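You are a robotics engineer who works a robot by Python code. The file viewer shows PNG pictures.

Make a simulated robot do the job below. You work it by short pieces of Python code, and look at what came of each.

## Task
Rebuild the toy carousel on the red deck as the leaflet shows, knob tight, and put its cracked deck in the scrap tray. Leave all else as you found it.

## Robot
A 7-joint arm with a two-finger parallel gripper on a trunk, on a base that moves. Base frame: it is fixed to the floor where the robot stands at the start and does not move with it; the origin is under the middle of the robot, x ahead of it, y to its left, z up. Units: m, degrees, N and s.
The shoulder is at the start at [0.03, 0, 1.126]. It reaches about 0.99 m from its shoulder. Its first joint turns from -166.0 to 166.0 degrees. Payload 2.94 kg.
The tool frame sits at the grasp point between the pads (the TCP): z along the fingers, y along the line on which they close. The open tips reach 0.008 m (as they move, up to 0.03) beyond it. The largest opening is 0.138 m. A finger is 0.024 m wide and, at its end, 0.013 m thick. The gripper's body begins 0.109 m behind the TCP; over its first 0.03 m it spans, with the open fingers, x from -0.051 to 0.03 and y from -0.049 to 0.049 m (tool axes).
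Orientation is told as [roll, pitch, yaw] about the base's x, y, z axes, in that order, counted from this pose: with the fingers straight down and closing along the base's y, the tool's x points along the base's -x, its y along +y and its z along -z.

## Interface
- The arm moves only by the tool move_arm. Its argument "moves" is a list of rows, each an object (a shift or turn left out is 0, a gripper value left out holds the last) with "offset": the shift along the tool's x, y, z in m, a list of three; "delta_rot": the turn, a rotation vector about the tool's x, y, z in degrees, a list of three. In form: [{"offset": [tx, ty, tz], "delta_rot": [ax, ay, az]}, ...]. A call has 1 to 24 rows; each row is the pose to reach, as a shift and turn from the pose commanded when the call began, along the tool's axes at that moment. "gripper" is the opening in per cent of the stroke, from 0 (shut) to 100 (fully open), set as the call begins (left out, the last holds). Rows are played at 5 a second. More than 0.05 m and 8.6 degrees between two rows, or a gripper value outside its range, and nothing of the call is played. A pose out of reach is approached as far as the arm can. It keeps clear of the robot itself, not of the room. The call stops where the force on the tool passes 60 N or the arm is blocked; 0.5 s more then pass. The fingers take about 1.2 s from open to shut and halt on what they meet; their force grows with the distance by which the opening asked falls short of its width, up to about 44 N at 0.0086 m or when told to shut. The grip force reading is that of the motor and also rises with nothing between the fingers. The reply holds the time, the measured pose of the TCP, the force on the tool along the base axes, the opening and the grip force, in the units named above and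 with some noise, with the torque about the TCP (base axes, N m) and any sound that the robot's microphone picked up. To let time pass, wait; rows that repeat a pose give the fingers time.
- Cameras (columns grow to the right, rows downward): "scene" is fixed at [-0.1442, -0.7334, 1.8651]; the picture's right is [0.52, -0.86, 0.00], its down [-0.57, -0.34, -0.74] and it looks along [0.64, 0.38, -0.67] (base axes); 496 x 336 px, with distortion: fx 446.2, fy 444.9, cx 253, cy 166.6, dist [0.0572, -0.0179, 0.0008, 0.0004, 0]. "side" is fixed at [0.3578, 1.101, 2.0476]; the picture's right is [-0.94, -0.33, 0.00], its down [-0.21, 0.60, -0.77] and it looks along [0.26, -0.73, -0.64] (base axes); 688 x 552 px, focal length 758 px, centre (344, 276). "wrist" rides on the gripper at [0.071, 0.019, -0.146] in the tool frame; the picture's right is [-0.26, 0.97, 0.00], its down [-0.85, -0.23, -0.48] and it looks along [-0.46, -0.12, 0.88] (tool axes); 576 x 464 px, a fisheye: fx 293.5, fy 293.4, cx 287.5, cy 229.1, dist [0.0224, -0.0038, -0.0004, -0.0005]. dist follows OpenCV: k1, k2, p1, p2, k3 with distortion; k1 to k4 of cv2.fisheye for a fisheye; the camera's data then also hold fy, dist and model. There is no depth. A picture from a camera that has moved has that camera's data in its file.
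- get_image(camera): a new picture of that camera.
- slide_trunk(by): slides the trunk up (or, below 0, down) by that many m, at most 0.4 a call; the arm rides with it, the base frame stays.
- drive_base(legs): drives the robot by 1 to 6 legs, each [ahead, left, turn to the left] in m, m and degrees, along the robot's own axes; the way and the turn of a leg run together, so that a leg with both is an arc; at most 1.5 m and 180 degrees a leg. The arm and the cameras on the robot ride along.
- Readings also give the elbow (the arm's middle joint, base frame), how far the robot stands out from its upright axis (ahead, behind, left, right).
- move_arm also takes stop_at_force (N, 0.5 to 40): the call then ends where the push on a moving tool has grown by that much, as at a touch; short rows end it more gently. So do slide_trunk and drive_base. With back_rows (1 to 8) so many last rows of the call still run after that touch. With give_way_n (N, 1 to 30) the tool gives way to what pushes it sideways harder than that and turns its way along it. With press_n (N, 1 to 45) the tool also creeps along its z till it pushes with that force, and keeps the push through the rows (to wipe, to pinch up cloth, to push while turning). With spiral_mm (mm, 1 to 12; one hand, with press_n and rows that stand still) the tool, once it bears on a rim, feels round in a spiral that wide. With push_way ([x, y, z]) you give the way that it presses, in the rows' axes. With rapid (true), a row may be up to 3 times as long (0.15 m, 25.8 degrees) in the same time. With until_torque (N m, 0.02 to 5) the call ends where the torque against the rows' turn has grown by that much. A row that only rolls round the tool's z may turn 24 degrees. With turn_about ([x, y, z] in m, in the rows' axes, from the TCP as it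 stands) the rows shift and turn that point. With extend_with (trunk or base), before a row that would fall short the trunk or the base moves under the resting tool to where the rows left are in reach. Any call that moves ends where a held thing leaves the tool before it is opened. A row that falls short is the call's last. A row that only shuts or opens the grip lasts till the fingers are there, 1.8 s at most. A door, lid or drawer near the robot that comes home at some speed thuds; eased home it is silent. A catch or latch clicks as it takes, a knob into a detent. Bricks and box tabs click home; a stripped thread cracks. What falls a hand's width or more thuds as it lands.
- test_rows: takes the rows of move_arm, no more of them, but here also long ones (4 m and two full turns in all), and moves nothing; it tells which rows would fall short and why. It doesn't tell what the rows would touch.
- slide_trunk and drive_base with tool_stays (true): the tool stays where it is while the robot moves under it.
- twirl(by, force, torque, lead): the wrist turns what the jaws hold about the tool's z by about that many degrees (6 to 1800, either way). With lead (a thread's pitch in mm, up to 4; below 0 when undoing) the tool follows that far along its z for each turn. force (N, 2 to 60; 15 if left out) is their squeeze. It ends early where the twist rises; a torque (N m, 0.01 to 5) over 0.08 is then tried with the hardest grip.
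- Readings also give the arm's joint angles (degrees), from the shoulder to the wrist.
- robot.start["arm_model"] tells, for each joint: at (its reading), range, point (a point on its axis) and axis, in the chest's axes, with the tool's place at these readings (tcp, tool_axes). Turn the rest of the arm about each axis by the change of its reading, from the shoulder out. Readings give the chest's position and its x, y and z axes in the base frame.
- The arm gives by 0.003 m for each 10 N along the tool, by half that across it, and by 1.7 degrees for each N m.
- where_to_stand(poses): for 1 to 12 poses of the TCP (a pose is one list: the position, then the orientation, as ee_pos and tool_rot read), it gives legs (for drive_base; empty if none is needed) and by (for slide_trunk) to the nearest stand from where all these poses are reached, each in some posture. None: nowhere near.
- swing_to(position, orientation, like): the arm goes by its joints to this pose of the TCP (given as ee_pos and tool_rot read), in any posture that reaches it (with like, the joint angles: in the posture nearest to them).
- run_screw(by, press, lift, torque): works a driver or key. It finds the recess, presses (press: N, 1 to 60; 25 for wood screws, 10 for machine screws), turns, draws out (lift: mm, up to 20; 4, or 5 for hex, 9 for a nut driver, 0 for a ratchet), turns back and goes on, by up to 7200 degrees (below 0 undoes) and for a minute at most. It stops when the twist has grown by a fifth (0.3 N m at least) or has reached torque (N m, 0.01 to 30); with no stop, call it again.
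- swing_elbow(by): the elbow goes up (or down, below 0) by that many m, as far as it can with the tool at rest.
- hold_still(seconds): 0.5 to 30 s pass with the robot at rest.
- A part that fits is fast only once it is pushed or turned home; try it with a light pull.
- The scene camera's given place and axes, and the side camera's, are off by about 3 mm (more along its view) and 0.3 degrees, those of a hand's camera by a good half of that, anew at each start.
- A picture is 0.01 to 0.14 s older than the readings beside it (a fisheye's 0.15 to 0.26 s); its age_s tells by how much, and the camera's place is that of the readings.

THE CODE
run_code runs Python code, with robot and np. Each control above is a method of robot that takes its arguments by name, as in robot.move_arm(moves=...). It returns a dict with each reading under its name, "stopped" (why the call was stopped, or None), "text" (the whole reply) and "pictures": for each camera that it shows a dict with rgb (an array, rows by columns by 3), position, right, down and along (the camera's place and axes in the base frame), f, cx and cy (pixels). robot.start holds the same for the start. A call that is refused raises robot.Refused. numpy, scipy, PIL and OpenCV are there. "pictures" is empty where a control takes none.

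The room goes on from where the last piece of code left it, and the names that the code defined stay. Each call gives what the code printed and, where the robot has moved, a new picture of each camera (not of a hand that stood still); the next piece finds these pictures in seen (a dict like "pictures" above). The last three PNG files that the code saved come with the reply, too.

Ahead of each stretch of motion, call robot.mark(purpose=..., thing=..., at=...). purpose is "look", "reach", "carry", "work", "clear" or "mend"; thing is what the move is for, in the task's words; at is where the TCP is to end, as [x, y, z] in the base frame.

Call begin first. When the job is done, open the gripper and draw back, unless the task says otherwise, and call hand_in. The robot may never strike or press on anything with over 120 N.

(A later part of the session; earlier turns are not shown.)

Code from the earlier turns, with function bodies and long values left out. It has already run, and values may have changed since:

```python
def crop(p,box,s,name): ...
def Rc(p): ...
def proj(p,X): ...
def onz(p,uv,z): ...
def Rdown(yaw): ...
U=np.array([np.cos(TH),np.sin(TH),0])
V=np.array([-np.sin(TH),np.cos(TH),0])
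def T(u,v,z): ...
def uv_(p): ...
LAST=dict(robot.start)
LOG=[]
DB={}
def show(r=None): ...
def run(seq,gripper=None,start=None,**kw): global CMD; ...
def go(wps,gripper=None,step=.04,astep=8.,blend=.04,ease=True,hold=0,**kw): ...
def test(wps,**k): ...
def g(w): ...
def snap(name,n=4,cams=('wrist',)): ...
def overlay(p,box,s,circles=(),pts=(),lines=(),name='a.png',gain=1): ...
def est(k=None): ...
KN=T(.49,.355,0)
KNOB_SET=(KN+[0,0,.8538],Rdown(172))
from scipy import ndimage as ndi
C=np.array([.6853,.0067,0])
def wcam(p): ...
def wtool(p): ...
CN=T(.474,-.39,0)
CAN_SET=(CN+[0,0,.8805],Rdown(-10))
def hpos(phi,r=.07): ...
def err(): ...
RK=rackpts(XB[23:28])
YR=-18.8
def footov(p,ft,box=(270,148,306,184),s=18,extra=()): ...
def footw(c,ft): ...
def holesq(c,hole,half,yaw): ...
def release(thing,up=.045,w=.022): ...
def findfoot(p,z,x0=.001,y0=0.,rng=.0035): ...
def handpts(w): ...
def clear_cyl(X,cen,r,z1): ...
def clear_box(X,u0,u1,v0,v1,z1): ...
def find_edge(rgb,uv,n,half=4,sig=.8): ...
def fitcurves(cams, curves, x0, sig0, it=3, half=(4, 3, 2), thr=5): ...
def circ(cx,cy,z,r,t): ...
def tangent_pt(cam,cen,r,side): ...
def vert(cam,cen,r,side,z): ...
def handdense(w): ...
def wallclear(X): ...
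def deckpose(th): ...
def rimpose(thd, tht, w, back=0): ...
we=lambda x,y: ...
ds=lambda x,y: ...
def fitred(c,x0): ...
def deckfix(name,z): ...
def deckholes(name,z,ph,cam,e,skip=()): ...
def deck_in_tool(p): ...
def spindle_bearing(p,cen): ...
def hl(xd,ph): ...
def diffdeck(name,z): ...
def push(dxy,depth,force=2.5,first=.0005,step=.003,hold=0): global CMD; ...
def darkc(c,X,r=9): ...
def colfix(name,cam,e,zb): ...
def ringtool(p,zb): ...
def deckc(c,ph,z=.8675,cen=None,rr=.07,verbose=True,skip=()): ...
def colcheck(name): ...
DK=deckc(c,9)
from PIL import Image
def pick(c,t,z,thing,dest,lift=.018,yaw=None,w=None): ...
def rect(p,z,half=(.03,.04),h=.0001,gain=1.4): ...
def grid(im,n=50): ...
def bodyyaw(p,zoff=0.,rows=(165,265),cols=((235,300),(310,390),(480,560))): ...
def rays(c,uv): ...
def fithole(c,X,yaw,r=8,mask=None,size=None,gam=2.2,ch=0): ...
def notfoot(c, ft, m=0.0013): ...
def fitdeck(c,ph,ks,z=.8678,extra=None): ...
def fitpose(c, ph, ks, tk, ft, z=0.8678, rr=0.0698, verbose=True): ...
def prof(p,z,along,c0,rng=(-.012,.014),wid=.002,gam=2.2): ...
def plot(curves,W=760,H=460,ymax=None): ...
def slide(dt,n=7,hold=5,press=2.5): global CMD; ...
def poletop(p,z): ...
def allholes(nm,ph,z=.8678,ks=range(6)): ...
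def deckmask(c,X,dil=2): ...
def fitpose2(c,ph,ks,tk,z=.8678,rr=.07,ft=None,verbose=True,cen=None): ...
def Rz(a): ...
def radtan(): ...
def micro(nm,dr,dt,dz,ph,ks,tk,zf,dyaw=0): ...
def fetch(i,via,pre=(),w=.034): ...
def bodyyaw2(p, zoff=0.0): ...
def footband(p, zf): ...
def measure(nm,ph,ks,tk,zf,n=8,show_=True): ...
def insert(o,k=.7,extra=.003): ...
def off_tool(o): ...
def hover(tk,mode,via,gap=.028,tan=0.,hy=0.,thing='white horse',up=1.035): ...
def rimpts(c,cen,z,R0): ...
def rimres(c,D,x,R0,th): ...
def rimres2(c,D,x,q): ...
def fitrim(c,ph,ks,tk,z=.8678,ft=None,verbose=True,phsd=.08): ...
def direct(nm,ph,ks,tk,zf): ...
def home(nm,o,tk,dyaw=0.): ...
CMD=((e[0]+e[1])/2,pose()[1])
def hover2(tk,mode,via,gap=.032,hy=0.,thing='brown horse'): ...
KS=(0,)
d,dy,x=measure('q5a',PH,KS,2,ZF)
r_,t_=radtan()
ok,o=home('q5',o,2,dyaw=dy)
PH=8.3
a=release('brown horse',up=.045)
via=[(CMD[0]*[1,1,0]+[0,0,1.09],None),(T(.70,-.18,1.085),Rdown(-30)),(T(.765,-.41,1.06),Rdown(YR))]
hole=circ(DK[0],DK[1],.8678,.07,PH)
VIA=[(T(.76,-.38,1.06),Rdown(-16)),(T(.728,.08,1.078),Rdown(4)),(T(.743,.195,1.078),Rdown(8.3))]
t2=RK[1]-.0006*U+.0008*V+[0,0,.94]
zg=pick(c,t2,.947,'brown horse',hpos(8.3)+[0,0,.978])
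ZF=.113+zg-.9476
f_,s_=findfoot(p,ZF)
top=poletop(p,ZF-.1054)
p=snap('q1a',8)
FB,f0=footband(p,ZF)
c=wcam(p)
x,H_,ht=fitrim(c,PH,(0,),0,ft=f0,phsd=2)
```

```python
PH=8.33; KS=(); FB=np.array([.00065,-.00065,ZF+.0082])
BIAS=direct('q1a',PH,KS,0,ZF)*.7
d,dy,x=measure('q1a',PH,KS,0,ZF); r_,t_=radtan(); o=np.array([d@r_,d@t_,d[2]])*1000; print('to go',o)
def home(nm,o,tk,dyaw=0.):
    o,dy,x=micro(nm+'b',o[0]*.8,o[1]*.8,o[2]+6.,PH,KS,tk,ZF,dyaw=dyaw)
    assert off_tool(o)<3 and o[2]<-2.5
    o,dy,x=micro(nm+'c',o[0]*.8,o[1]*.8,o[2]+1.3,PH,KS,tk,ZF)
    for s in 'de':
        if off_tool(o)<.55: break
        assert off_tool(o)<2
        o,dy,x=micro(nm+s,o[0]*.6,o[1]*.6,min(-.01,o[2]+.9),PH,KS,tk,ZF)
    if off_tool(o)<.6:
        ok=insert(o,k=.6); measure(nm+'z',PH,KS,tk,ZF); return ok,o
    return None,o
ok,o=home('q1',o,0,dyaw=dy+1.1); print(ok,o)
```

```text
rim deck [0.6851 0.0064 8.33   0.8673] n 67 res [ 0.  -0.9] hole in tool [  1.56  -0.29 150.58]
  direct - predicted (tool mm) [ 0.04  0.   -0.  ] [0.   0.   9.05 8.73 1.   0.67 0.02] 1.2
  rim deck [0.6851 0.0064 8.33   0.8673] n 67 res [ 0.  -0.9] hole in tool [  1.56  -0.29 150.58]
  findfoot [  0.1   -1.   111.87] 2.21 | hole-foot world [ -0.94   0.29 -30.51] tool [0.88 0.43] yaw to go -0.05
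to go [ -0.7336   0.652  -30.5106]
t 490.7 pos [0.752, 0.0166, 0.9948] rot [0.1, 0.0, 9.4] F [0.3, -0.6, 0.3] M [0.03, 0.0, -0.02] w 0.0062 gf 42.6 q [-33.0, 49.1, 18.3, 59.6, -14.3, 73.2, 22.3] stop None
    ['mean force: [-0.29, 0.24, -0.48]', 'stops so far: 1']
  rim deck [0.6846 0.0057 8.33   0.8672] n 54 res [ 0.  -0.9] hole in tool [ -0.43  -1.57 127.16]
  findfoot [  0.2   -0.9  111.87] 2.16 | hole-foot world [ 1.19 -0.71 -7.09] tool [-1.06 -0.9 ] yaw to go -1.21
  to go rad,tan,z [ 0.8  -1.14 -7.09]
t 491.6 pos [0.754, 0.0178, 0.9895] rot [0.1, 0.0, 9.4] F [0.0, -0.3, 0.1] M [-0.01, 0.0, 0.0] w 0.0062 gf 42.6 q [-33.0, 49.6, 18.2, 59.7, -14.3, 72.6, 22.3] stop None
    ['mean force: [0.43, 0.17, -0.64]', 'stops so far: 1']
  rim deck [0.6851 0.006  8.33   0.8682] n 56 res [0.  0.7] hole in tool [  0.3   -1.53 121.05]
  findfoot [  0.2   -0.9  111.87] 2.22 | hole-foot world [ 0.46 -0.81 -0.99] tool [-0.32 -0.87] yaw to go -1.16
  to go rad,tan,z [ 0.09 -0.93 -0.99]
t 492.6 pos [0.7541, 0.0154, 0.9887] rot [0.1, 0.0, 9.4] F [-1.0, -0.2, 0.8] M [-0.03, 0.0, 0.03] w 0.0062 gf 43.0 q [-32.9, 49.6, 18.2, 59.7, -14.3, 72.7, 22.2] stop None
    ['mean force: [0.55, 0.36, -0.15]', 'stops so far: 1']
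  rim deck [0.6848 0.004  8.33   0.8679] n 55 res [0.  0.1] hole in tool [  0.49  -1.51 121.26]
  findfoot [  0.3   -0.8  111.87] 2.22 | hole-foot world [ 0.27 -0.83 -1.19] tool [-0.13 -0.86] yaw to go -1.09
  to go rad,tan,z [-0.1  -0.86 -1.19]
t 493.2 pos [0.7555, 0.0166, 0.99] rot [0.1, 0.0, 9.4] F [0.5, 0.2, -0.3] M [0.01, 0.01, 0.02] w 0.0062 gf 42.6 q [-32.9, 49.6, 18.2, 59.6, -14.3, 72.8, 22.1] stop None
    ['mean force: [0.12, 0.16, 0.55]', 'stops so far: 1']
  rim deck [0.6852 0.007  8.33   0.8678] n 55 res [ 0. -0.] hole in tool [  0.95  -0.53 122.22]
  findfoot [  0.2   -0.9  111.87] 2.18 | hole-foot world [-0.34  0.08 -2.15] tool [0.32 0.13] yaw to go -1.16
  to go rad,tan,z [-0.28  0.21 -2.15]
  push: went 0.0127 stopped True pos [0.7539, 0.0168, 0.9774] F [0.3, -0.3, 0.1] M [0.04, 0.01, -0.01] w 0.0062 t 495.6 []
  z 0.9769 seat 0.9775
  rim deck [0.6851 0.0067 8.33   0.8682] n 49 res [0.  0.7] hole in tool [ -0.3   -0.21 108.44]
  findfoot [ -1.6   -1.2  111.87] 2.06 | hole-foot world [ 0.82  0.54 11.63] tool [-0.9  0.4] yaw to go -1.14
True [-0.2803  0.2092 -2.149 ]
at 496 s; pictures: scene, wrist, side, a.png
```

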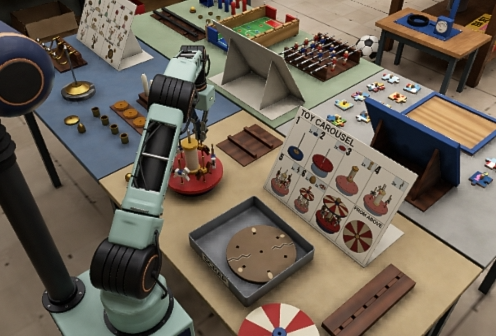

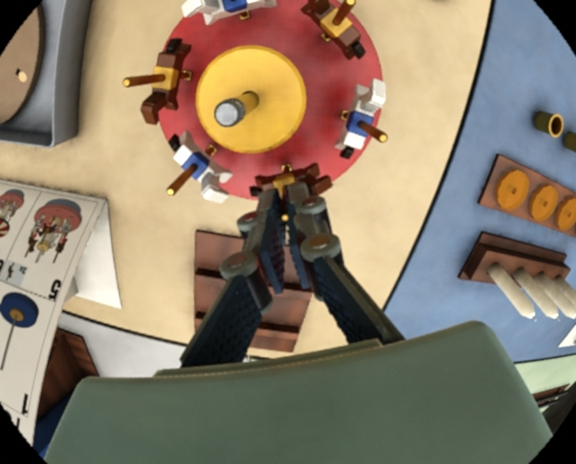

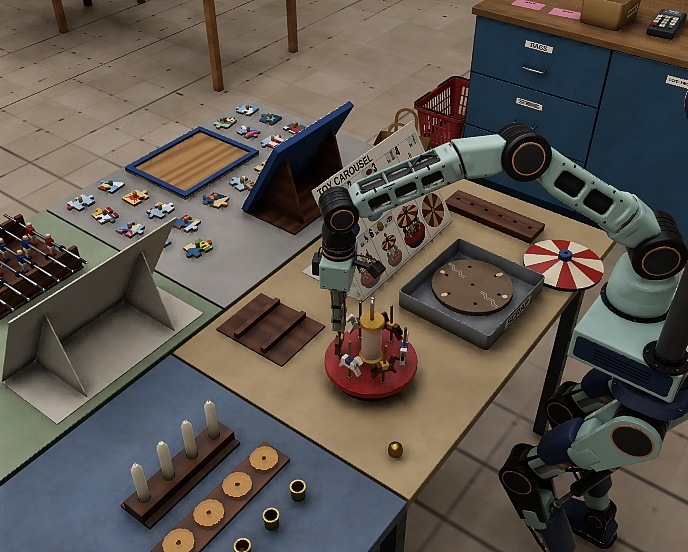

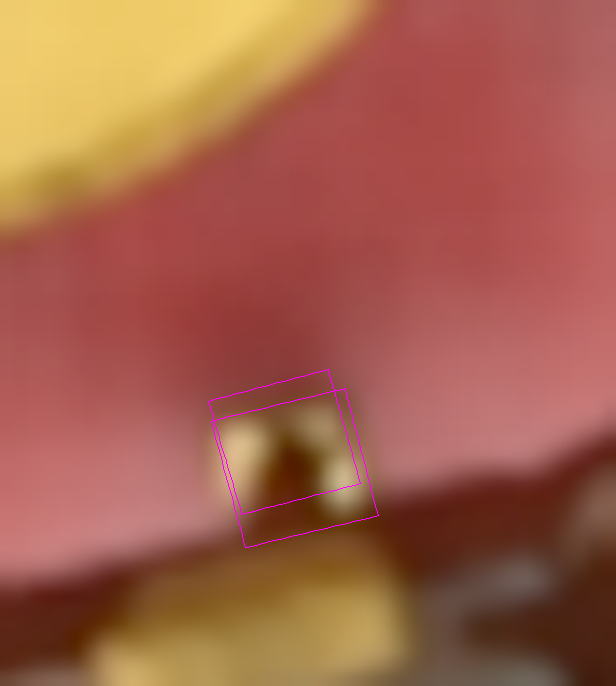

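```python
Image.fromarray(DB['l1_wr']['rgb']).resize((1440,1160),Image.LANCZOS).save('a.png')
ims=[overlay(wtool(DB[k+'_wr']),(140,60,440,340),2.5,name=None,gain=1.2) for k in ('c2','c3','c5','c7')]
Image.fromarray(np.vstack([np.hstack(ims[:2]),np.hstack(ims[2:])])).save('b.png')
for k in ('c1','c2','c3','c4','c5','c6','c7','c8'):
    P=DB[k+'_wr']; print(k,P['tcp'][0],P['w'],np.degrees(np.arctan2(-P['tcp'][1][1,0],-P['tcp'][1][0,0])).round(1))
print(CN,CAN_SET,KN,KNOB_SET)
crop(DB['c5_si'],(300,250,450,420),6,'c.png')
```

```text
c1 [0.6821 0.0092 1.0988] 0.0478 94.7
c2 [0.6819 0.0092 1.0988] 0.0478 94.8
c3 [0.6895 0.0043 1.0477] 0.0478 90.1
c4 [0.6852 0.0059 1.0463] 0.0336 90.1
c5 [0.6857 0.0083 1.0727] 0.0336 90.1
c6 [ 0.3345 -0.5154  0.9146] 0.0336 -9.8
c7 [ 0.3345 -0.5141  0.8808] 0.0336 -9.8
c8 [ 0.3346 -0.5142  0.8808] 0.0482 -9.8
[ 0.3348 -0.5145  0.    ] (array([ 0.3348, -0.5145,  0.8805]), array([[-0.9848,  0.1736,  0.    ],
       [ 0.1736,  0.9848,  0.    ],
       [ 0.    ,  0.    , -1.    ]])) [0.5741 0.1912 0.    ] (array([0.5741, 0.1912, 0.8538]), array([[ 0.9903, -0.1392,  0.    ],
       [-0.1392, -0.9903,  0.    ],
       [ 0.    ,  0.    , -1.    ]]))
at 496 s; pictures: a.png, b.png, c.png
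```

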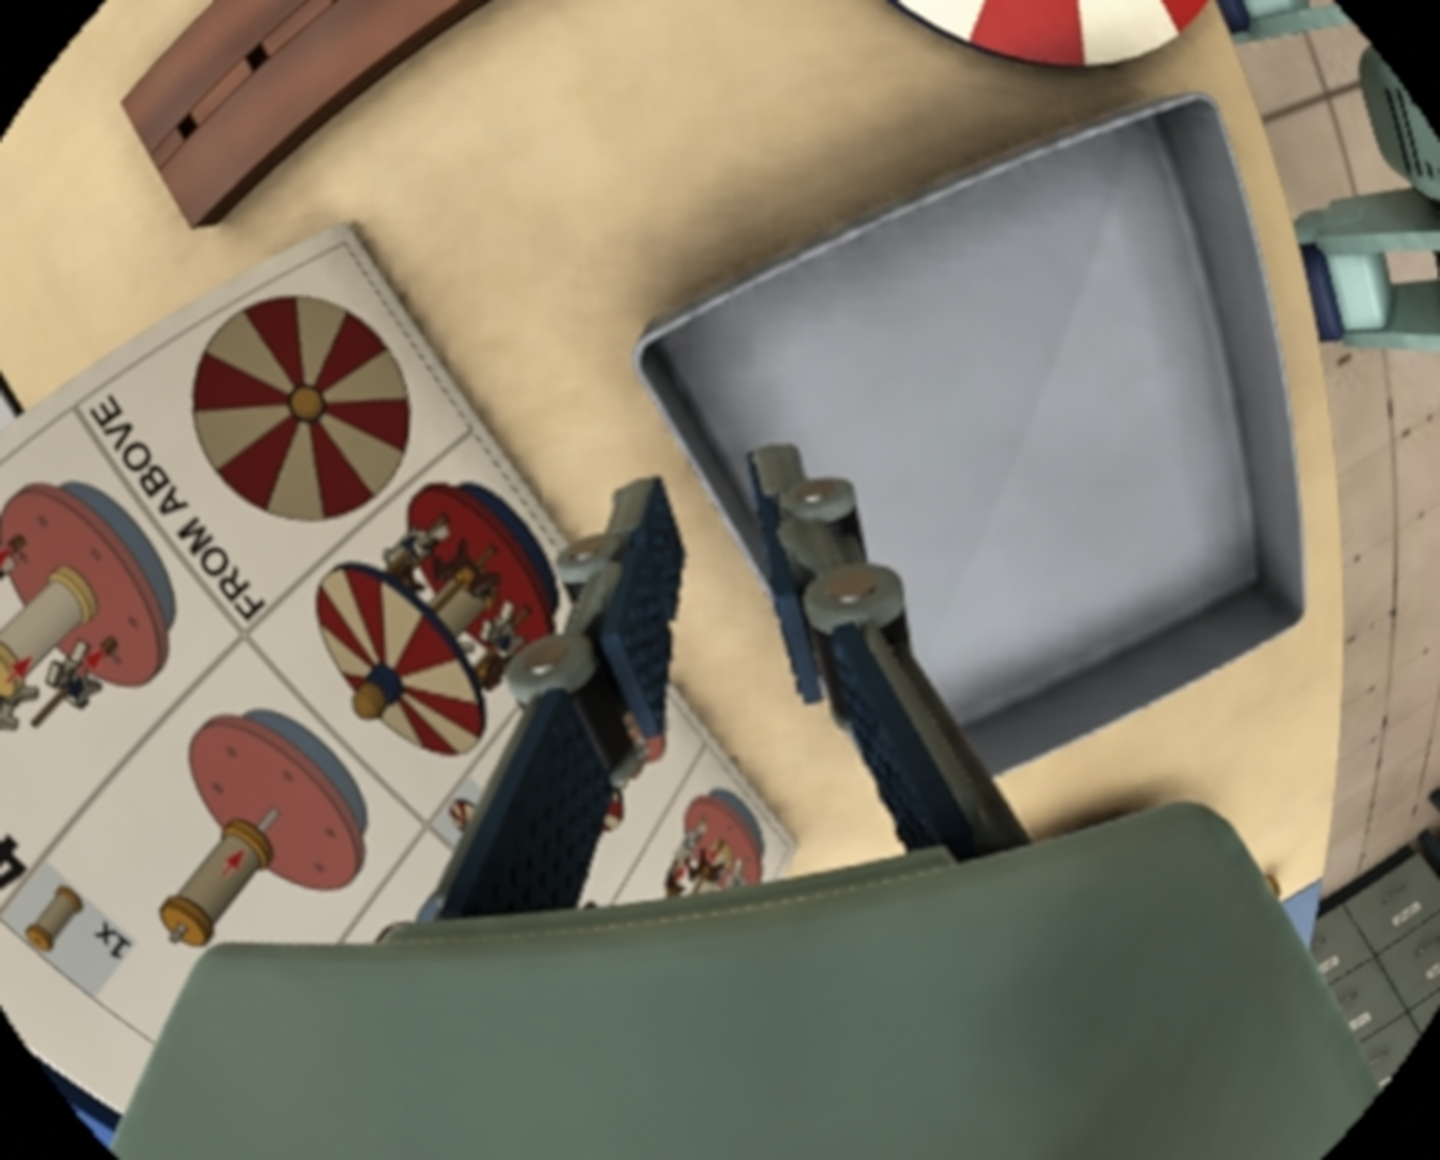

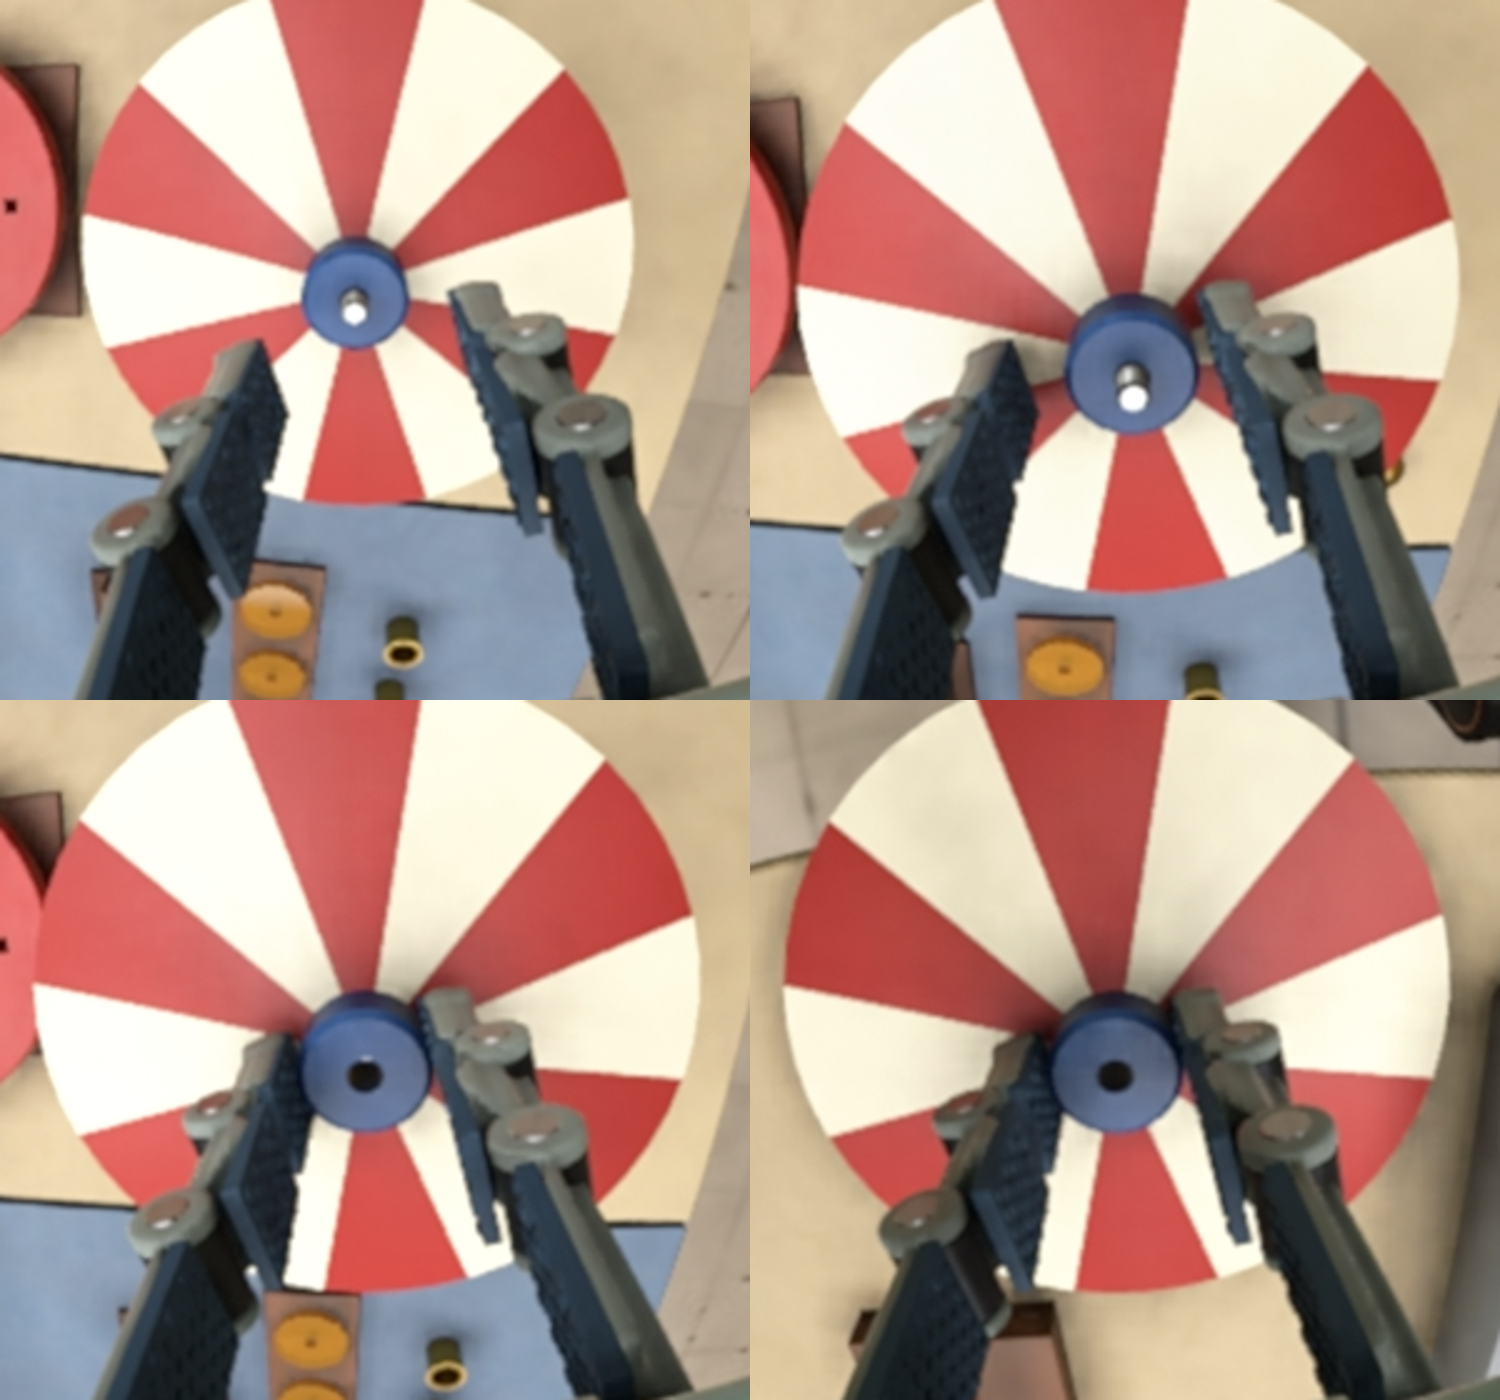

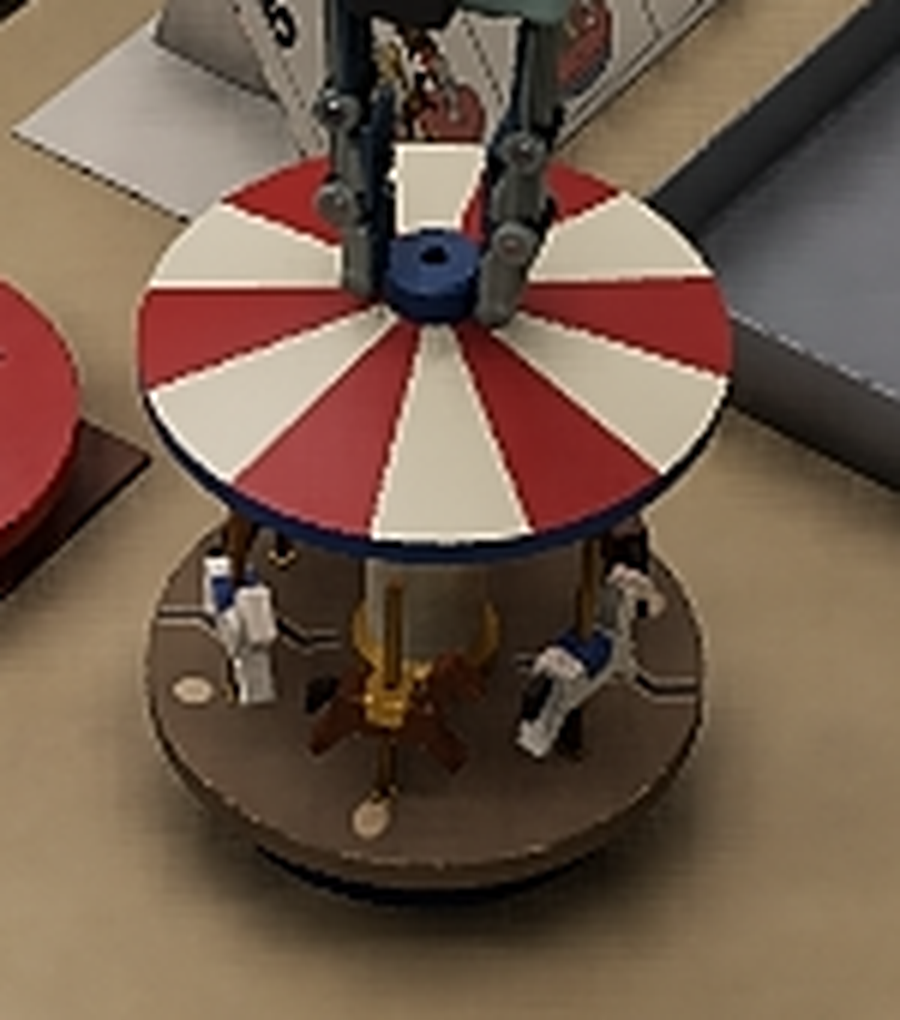

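```python
a=release('brown horse',up=.045)
go([(a,None)],step=.025,ease=False)
robot.mark(purpose='look',thing='spindle',at=[C[0],C[1],1.111])
go([(CMD[0]*[1,1,0]+[0,0,1.098],None),(C+[-.0005,0,1.111],Rdown(-10))],gripper=g(.048),blend=.02,hold=1); err()
p=snap('s0',12,cams=('wrist','side','scene')); c=wcam(p)
overlay(c,(170,60,410,300),4,[(C[0],C[1],1.043,.004,12),(C[0],C[1],.983,.026,24),(DK[0],DK[1],.8678,.1,60)],name='a.png',gain=1.2)
crop(DB['s0_si'],(310,280,430,410),8,'b.png')
```

```text
t 497.0 pos [0.7533, 0.0144, 1.0201] rot [0.2, -0.1, 9.4] F [0.7, -0.7, 0.1] M [0.02, -0.01, 0.04] w 0.022 gf 0.1 q [-33.0, 48.1, 18.3, 57.3, -13.7, 76.4, 21.5] stop None
    ['stops so far: 1']
t 498.9 pos [0.6853, 0.0034, 1.1117] rot [0.0, -0.2, -9.8] F [-0.3, 0.5, 0.0] M [0.01, 0.02, -0.01] w 0.0478 gf 0.0 q [-34.1, 32.1, 15.9, 69.1, -8.6, 79.8, 41.2] stop None
    ['stops so far: 1']
  err mm [ 0.4 -2.9  1.1] rot [-0.03 -0.2   0.2 ]
at 499 s; pictures: scene, wrist, side, a.png, b.png
```

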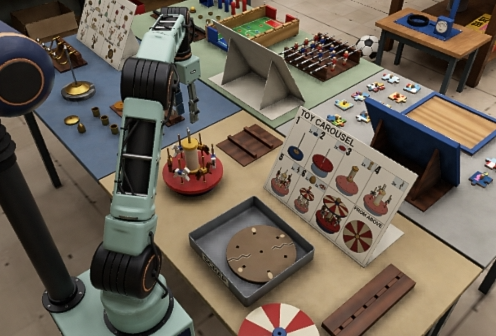

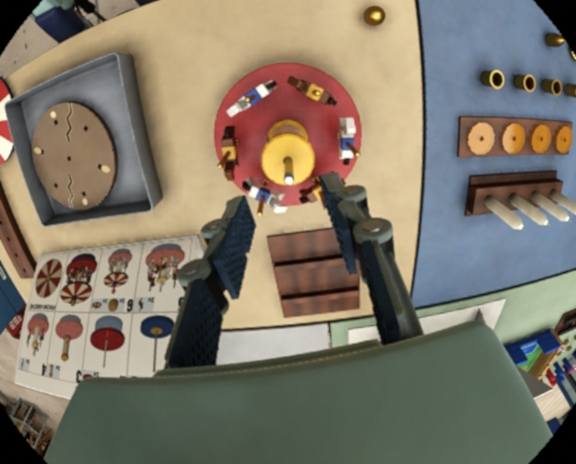

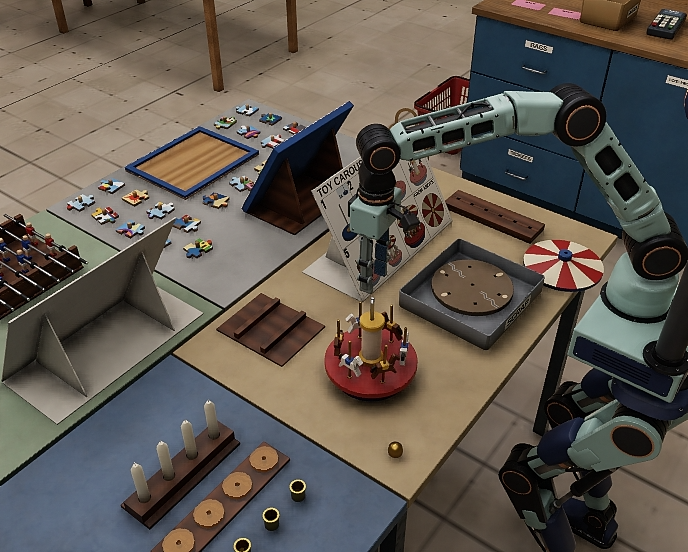

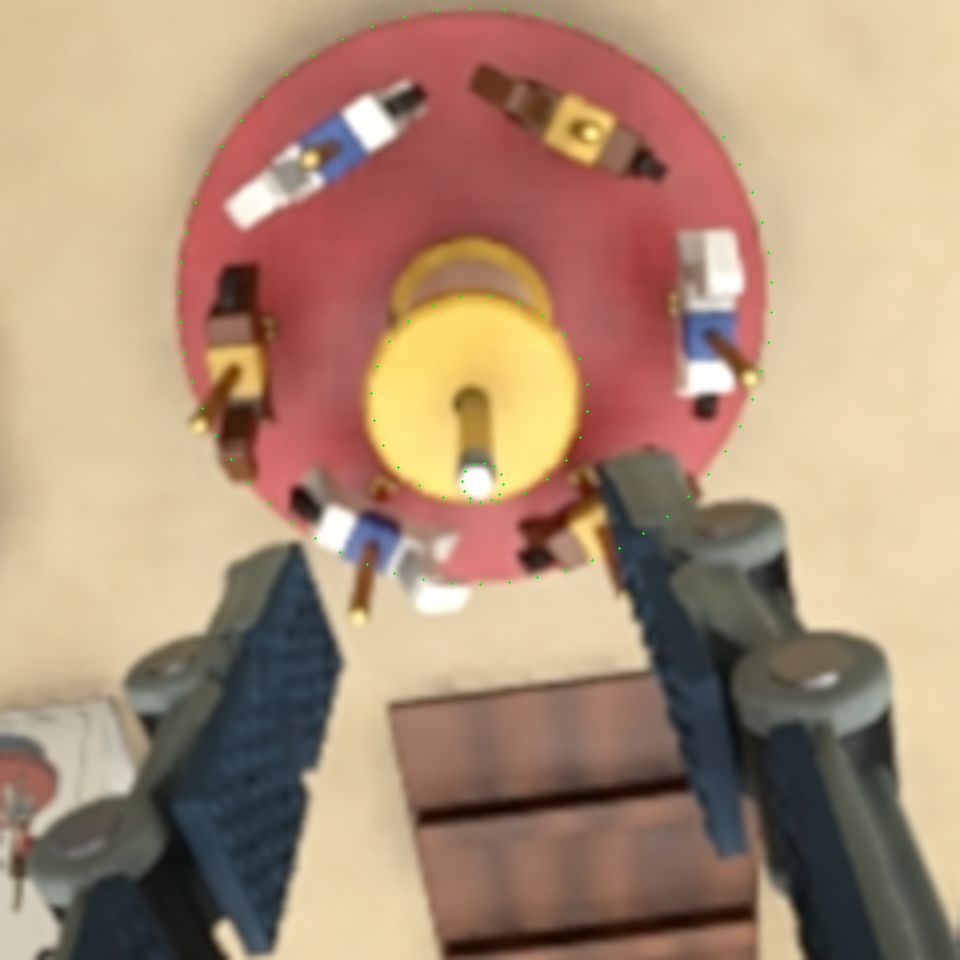

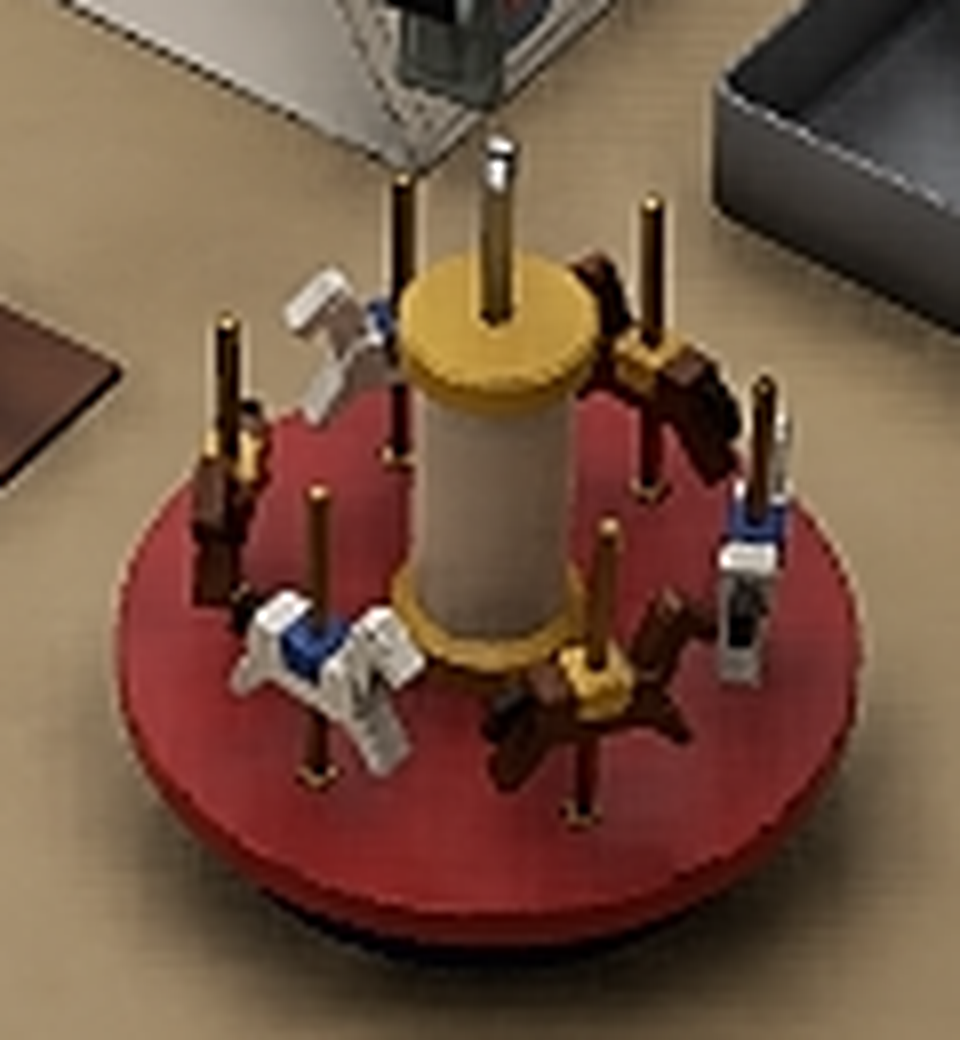

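```python
for l in LOG:
    q=np.array(l['ee_pos'])
    if 20<l['time']<140 and (np.linalg.norm(q[:2]-CN[:2])<.25 or l['grip_width']>.03 and l['grip_width']<.036): print(l['time'],uv_(q).round(3),l['tool_rot'],l['joint angles'],l['grip_width'],l['stopped'])
def tipfit(c,z=1.043,X0=None):
    X0=np.array([C[0],C[1],z]) if X0 is None else X0
    im=(c['rgb'].astype(float)/255)**2.2; b=im[...,2]; uv=proj(c,X0); R_=int(.0035/np.linalg.norm(X0-c['position'])*293+4)
    for it in range(3):
        iu,iv=int(round(uv[0])),int(round(uv[1])); yy,xx=np.mgrid[-R_:R_+1,-R_:R_+1]; w=b[iv-R_:iv+R_+1,iu-R_:iu+R_+1]
        ww=np.clip((w-.42*w.max())/(.3*w.max()),0,1)*(np.hypot(xx,yy)<=R_); uv=np.array([iu+(ww*xx).sum()/ww.sum(),iv+(ww*yy).sum()/ww.sum()])
    return uv,onz(c,uv,z),2*np.sqrt(ww.sum()/np.pi)*np.linalg.norm(X0-c['position'])/293
for nm in ('s0','q2a','q2b','q1a','c2','c3'):
    cc=wcam(DB[nm+'_wr']); uv,X,dia=tipfit(cc); print(nm,uv.round(1),X.round(4),round(dia,4),'tool',((cc['Rt'].T@(X-cc['tp']))*1000).round(2))
c0=wcam(DB['s0_wr']); x,H_,ht=fitrim(c0,PH,(),0); print('deck centre in tool',((c0['Rt'].T@(np.array([x[0],x[1],x[3]])-c0['tp']))*1000).round(2))
```

```text
125.2 [0.652 0.212 1.046] [0.1, 0.1, 90.1] [-30.0, 35.5, 22.4, 76.0, -13.5, 71.1, -54.4] 0.0336 None
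126.9 [0.651 0.214 1.073] [0.1, 0.2, 90.1] [-30.1, 34.5, 22.7, 73.3, -13.2, 74.8, -54.8] 0.0336 None
132.1 [ 0.474 -0.391  0.915] [0.0, 0.1, -9.8] [10.0, 13.4, -34.3, 138.8, 14.5, 31.0, -63.4] 0.0336 None
134.6 [ 0.474 -0.39   0.881] [0.0, 0.1, -9.8] [15.0, 18.9, -29.0, 139.9, 21.7, 25.0, -69.8] 0.0336 stopped in row 10: the force on the tool changed by as much as was asked; the commanded pose now lies on the row's line, as far along as the tool got
135.1 [ 0.474 -0.39   0.881] [0.0, 0.1, -9.8] [15.0, 19.0, -29.0, 139.9, 21.7, 25.0, -69.9] 0.0482 None
136.0 [ 0.475 -0.394  0.942] [0.0, 0.0, -9.8] [7.6, 8.5, -36.4, 137.4, 8.6, 36.0, -58.1] 0.0482 None
s0 [288.6 180.2] [0.6847 0.0056 1.043 ] 0.0059 tool [ 1.15  1.84 68.85]
q2a [244.4  93.5] [0.6853 0.0067 1.043 ] 0.0056 tool [ 72.82   3.6  -31.76]
q2b [235.7 105.6] [0.6868 0.007  1.043 ] 0.0056 tool [ 69.86   2.51 -50.79]
q1a [241.8 100.2] [0.6857 0.0072 1.043 ] 0.0055 tool [ 70.55   0.84 -25.28]
c2 [281.3 185.2] [0.6853 0.0059 1.043 ] 0.006 tool [ 3.31 -3.13 55.15]
c3 [292.8 219. ] [0.6859 0.0053 1.043 ] 0.0058 tool [-0.99  3.42  4.96]
  rim deck [0.6844 0.0051 8.33   0.8674] n 131 res [ 0.  -0.7] hole in tool [-64.61  22.99 244.65]
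deck centre in tool [  1.94   1.3  244.44]
at 499 s; pictures: none, as the robot has not moved
```

```python
robot.mark(purpose='reach',thing='canopy',at=[CN[0],CN[1],.8808])
wps=[(T(.635,-.12,1.09),Rdown(-10)),(T(.555,-.345,.995),None),(CN+[0,0,.955],None),(CN+[0,0,.92],None)]
test(wps+[(CN+[0,0,.881],None)])
go(wps,blend=.04,hold=1); err()
p=snap('t0',8); c=wcam(p)
def hubhole(p,z):
    w=wtool(p); im=(p['rgb'].astype(float)/255)**2.2; b=im[...,2]; uv=proj(w,[0,0,z]); R_=int(.0046/np.linalg.norm(np.array([0,0,z])-w['position'])*293+4)
    sm=ndi.uniform_filter(im.sum(2),R_); iu,iv=int(uv[0]),int(uv[1]); ww=sm[iv-10:iv+11,iu-10:iu+11]; j=np.unravel_index(ww.argmin(),ww.shape); uv=np.array([iu-10+j[1],iv-10+j[0]],float)
    for it in range(3):
        iu,iv=int(round(uv[0])),int(round(uv[1])); yy,xx=np.mgrid[-R_:R_+1,-R_:R_+1]; v=b[iv-R_:iv+R_+1,iu-R_:iu+R_+1]; rad=np.hypot(xx,yy)
        bg=np.median(v[(rad>R_-1.2)&(rad<=R_)]); lo=np.median(v[rad<3]); ww=np.clip((bg-v-.25*(bg-lo))/(.5*(bg-lo)),0,1)*(rad<=R_)
        uv=np.array([iu+(ww*xx).sum()/ww.sum(),iv+(ww*yy).sum()/ww.sum()])
    return onz(w,uv,z),2*np.sqrt(ww.sum()/np.pi)*np.linalg.norm(np.array([0,0,z])-w['position'])/293
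ZH=.018
for k in ('c5','c6','c7','c8'): print(k,hubhole(DB[k+'_wr'],ZH))
zt=c['tp'][2]-(.8808-ZH); h,dia=hubhole(p,zt); Hw=footw(c,h); print(h,dia,Hw,Hw-c['tp'])
overlay(wtool(p),(220,120,360,260),5,[(h[0],h[1],zt,.0045,12),(h[0],h[1],zt,.0168,30)],name='a.png')
overlay(wtool(DB['c7_wr']),(220,140,360,280),5,[(hubhole(DB['c7_wr'],ZH)[0][0],hubhole(DB['c7_wr'],ZH)[0][1],ZH,r_,n_) for r_,n_ in ((.0045,12),(.0168,30))],name='b.png')
```

```text
every row is in reach
t 503.6 pos [0.3361, -0.5148, 0.9197] rot [0.0, -0.1, -9.8] F [-0.2, -0.6, 0.0] M [0.02, -0.02, 0.03] w 0.0478 gf 0.1 q [26.1, 11.2, -16.7, 137.6, 6.3, 31.7, -55.8] stop None
    ['stops so far: 1']
  err mm [ 1.  -0.9  0. ] rot [-0.02 -0.1   0.2 ]
c5 (array([-0.0003, -0.0009,  0.018 ]), np.float64(0.008906007537208825))
c6 (array([-0.0002, -0.0007,  0.018 ]), np.float64(0.008904326017208797))
c7 (array([-0.0001, -0.0008,  0.018 ]), np.float64(0.00888343876911828))
c8 (array([-0.0001, -0.0007,  0.018 ]), np.float64(0.009048384977846536))
[0.0007 0.0004 0.0571] 0.00924970927321167 [ 0.3356 -0.514   0.8628] [-0.0005  0.0004 -0.0571]
at 504 s; pictures: scene, wrist, side, a.png, b.png
```

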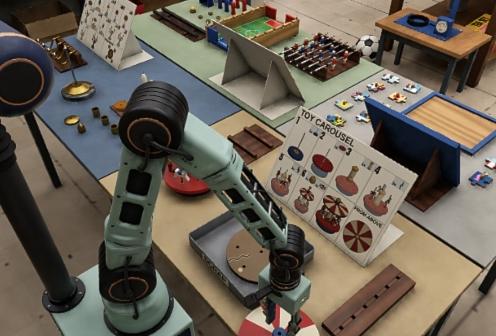

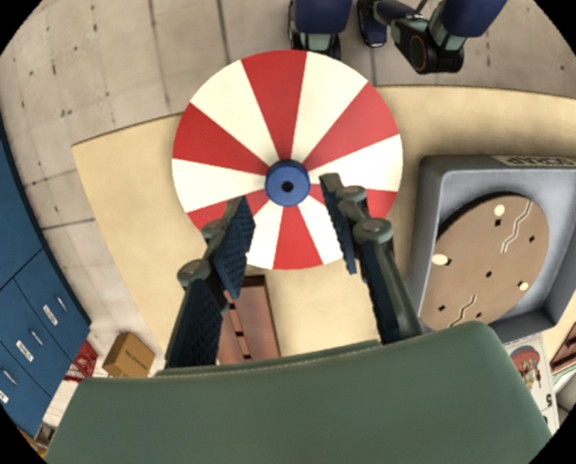

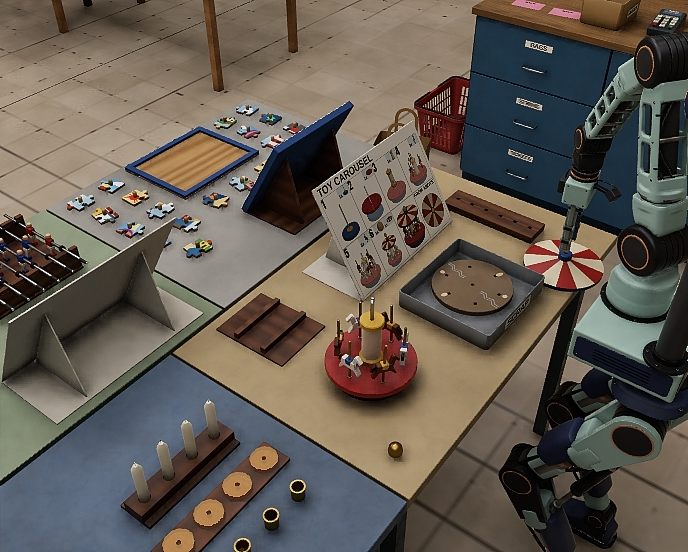

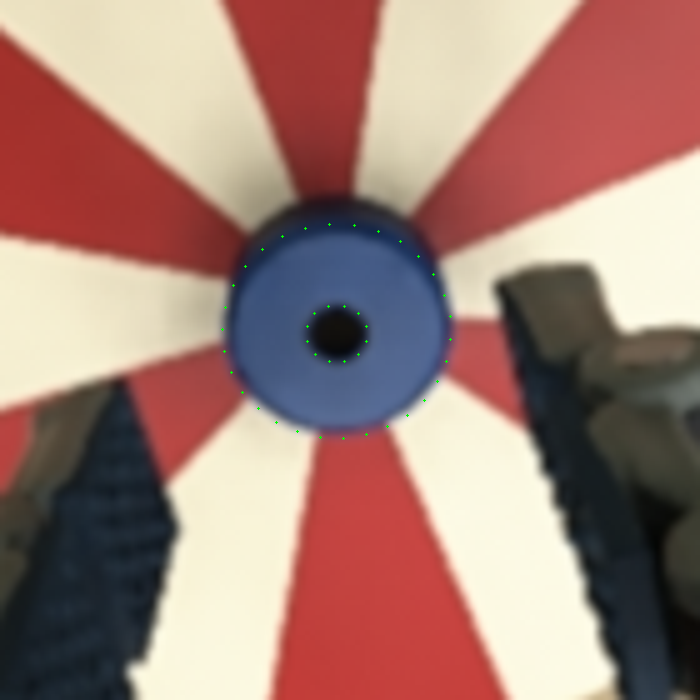

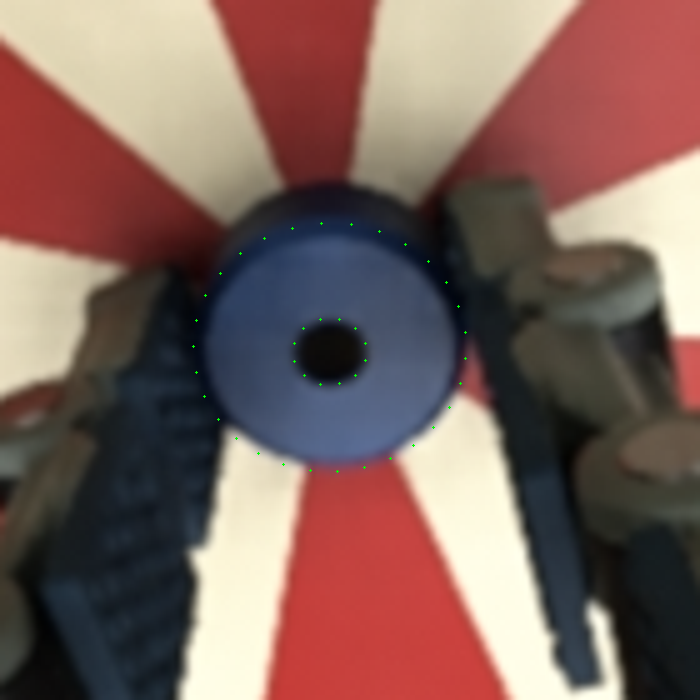

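```python
dd=c['Rt']@np.array([h[0]+.0002,h[1]+.0008,0])*.8
go([([CMD[0][0]+dd[0],CMD[0][1]+dd[1],.8815],None)],step=.016,hold=1); err()
run([CMD],gripper=g(.018)); show(); zgc=np.mean([e[2] for e in est()]); print(zgc)
p=snap('t1',8); ZHc=ZH+zgc-.8808; print(hubhole(p,ZHc))
assert .031<LAST['grip_width']<.036
ims=[overlay(wtool(DB[k+'_wr']),(140,40,440,320),2.5,name=None,gain=1.2) for k in ('c7','t1')]
Image.fromarray(np.hstack(ims)).save('a.png')
wps=[(CMD[0]*[1,1,0]+[0,0,.955],None),(T(.575,-.335,1.0),None),(T(.635,-.12,1.10),None),(T(.648,.03,1.135),None),(C+[0,0,1.135],None),(C+[0,0,1.112],None)]
test(wps)
```

```text
t 504.9 pos [0.3334, -0.516, 0.8806] rot [0.0, -0.1, -9.8] F [0.3, 0.9, -0.2] M [0.02, 0.02, -0.01] w 0.0478 gf 0.0 q [28.9, 17.9, -14.1, 138.7, 10.8, 24.3, -60.2] stop None
    ['stops so far: 1']
  err mm [-0.3 -2.3 -1.1] rot [-0.02 -0.1   0.2 ]
t 505.9 pos [0.3334, -0.5159, 0.8806] rot [0.1, -0.1, -9.8] F [0.2, 0.8, -1.0] M [-0.01, -0.04, 0.01] w 0.0337 gf 43.7 q [28.9, 17.9, -14.1, 138.6, 10.8, 24.3, -60.2] stop None
    ['mean force: [-0.18, 0.64, 0.0]', 'stops so far: 1']
0.880561935241473
(array([-0.0004, -0.0009,  0.0178]), np.float64(0.009019739163561155))
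every row is in reach
at 506 s; pictures: scene, wrist, side, a.png
```

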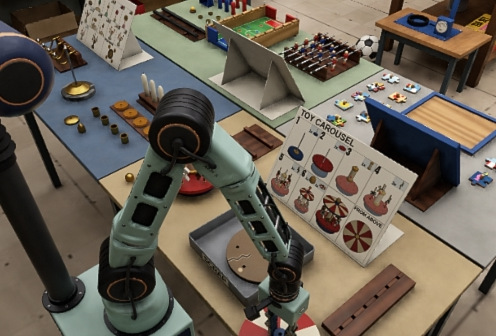

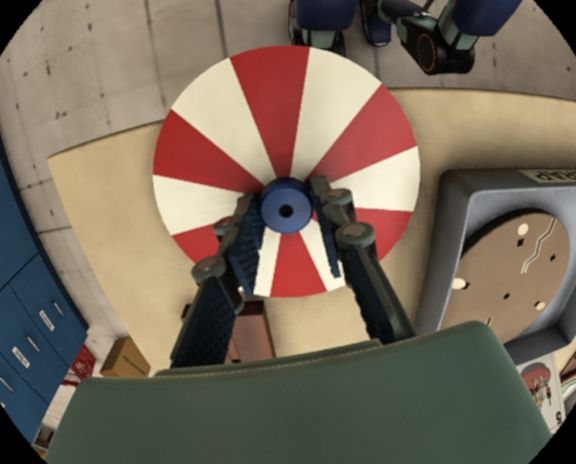

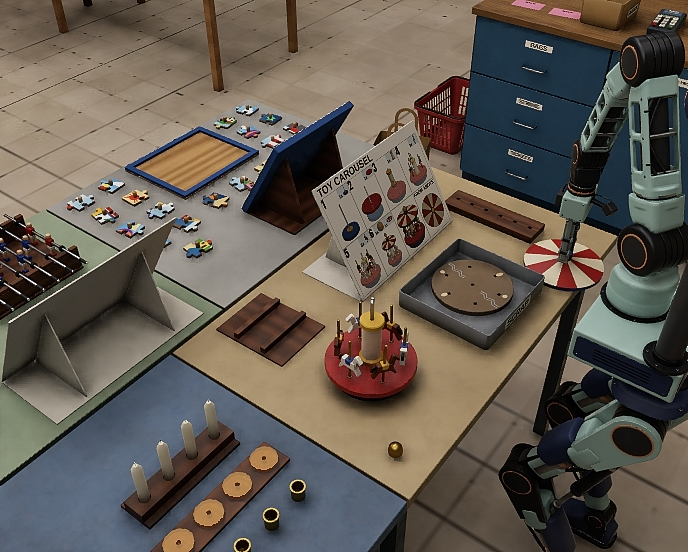

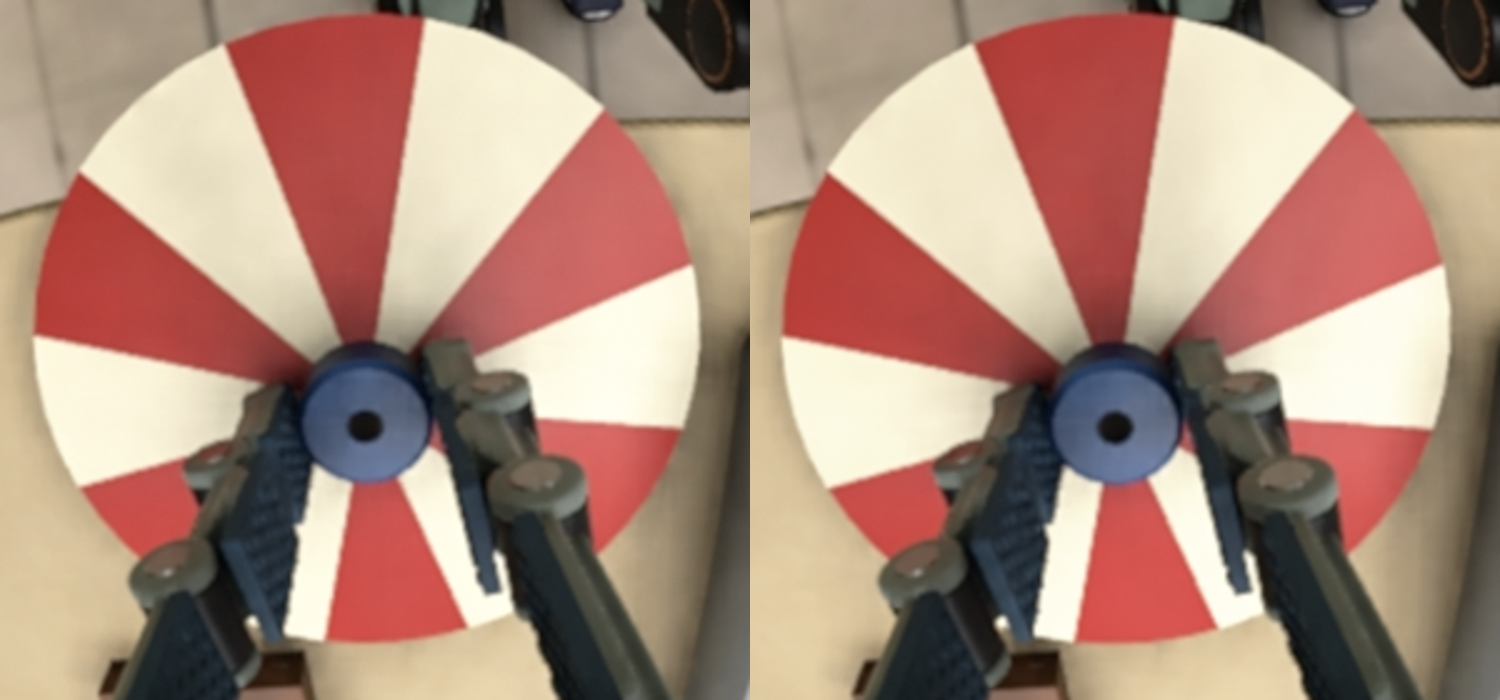

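```python
robot.mark(purpose='carry',thing='canopy',at=[C[0],C[1],1.0462])
wps=[(CMD[0]*[1,1,0]+[0,0,.955],None),(T(.575,-.335,1.0),None),(T(.635,-.12,1.10),None),(T(.648,.03,1.135),None),(C+[-.0006,-.0005,1.135],None),(C+[-.0006,-.0005,1.112],None)]
go(wps,blend=.035,hold=1); err()
p=snap('u0',12,cams=('wrist','side','scene'))
print(hubhole(p,ZHc))
for k in ('c4',):
    cc=wcam(DB[k+'_wr']); uv,X,dia=tipfit(cc); print(k,'tip tool',((cc['Rt'].T@(X-cc['tp']))*1000).round(2))
Image.fromarray(np.hstack([DB['s0_wr']['rgb'],p['rgb']])).resize((1728,696),Image.LANCZOS).save('a.png')
```

```text
t 510.7 pos [0.6819, 0.0071, 1.1123] rot [0.0, -0.1, -9.8] F [0.2, 0.4, -2.5] M [-0.01, -0.01, 0.0] w 0.0337 gf 44.3 q [-34.6, 31.8, 15.8, 69.4, -8.4, 79.7, 41.6] stop None
    ['stops so far: 1']
  err mm [-2.8  1.5  0.9] rot [-0.02 -0.1   0.2 ]
(array([-0.0005, -0.0008,  0.0178]), np.float64(0.008912346579711319))
c4 tip tool [1.39 0.36 3.41]
at 511 s; pictures: scene, wrist, side, a.png
```

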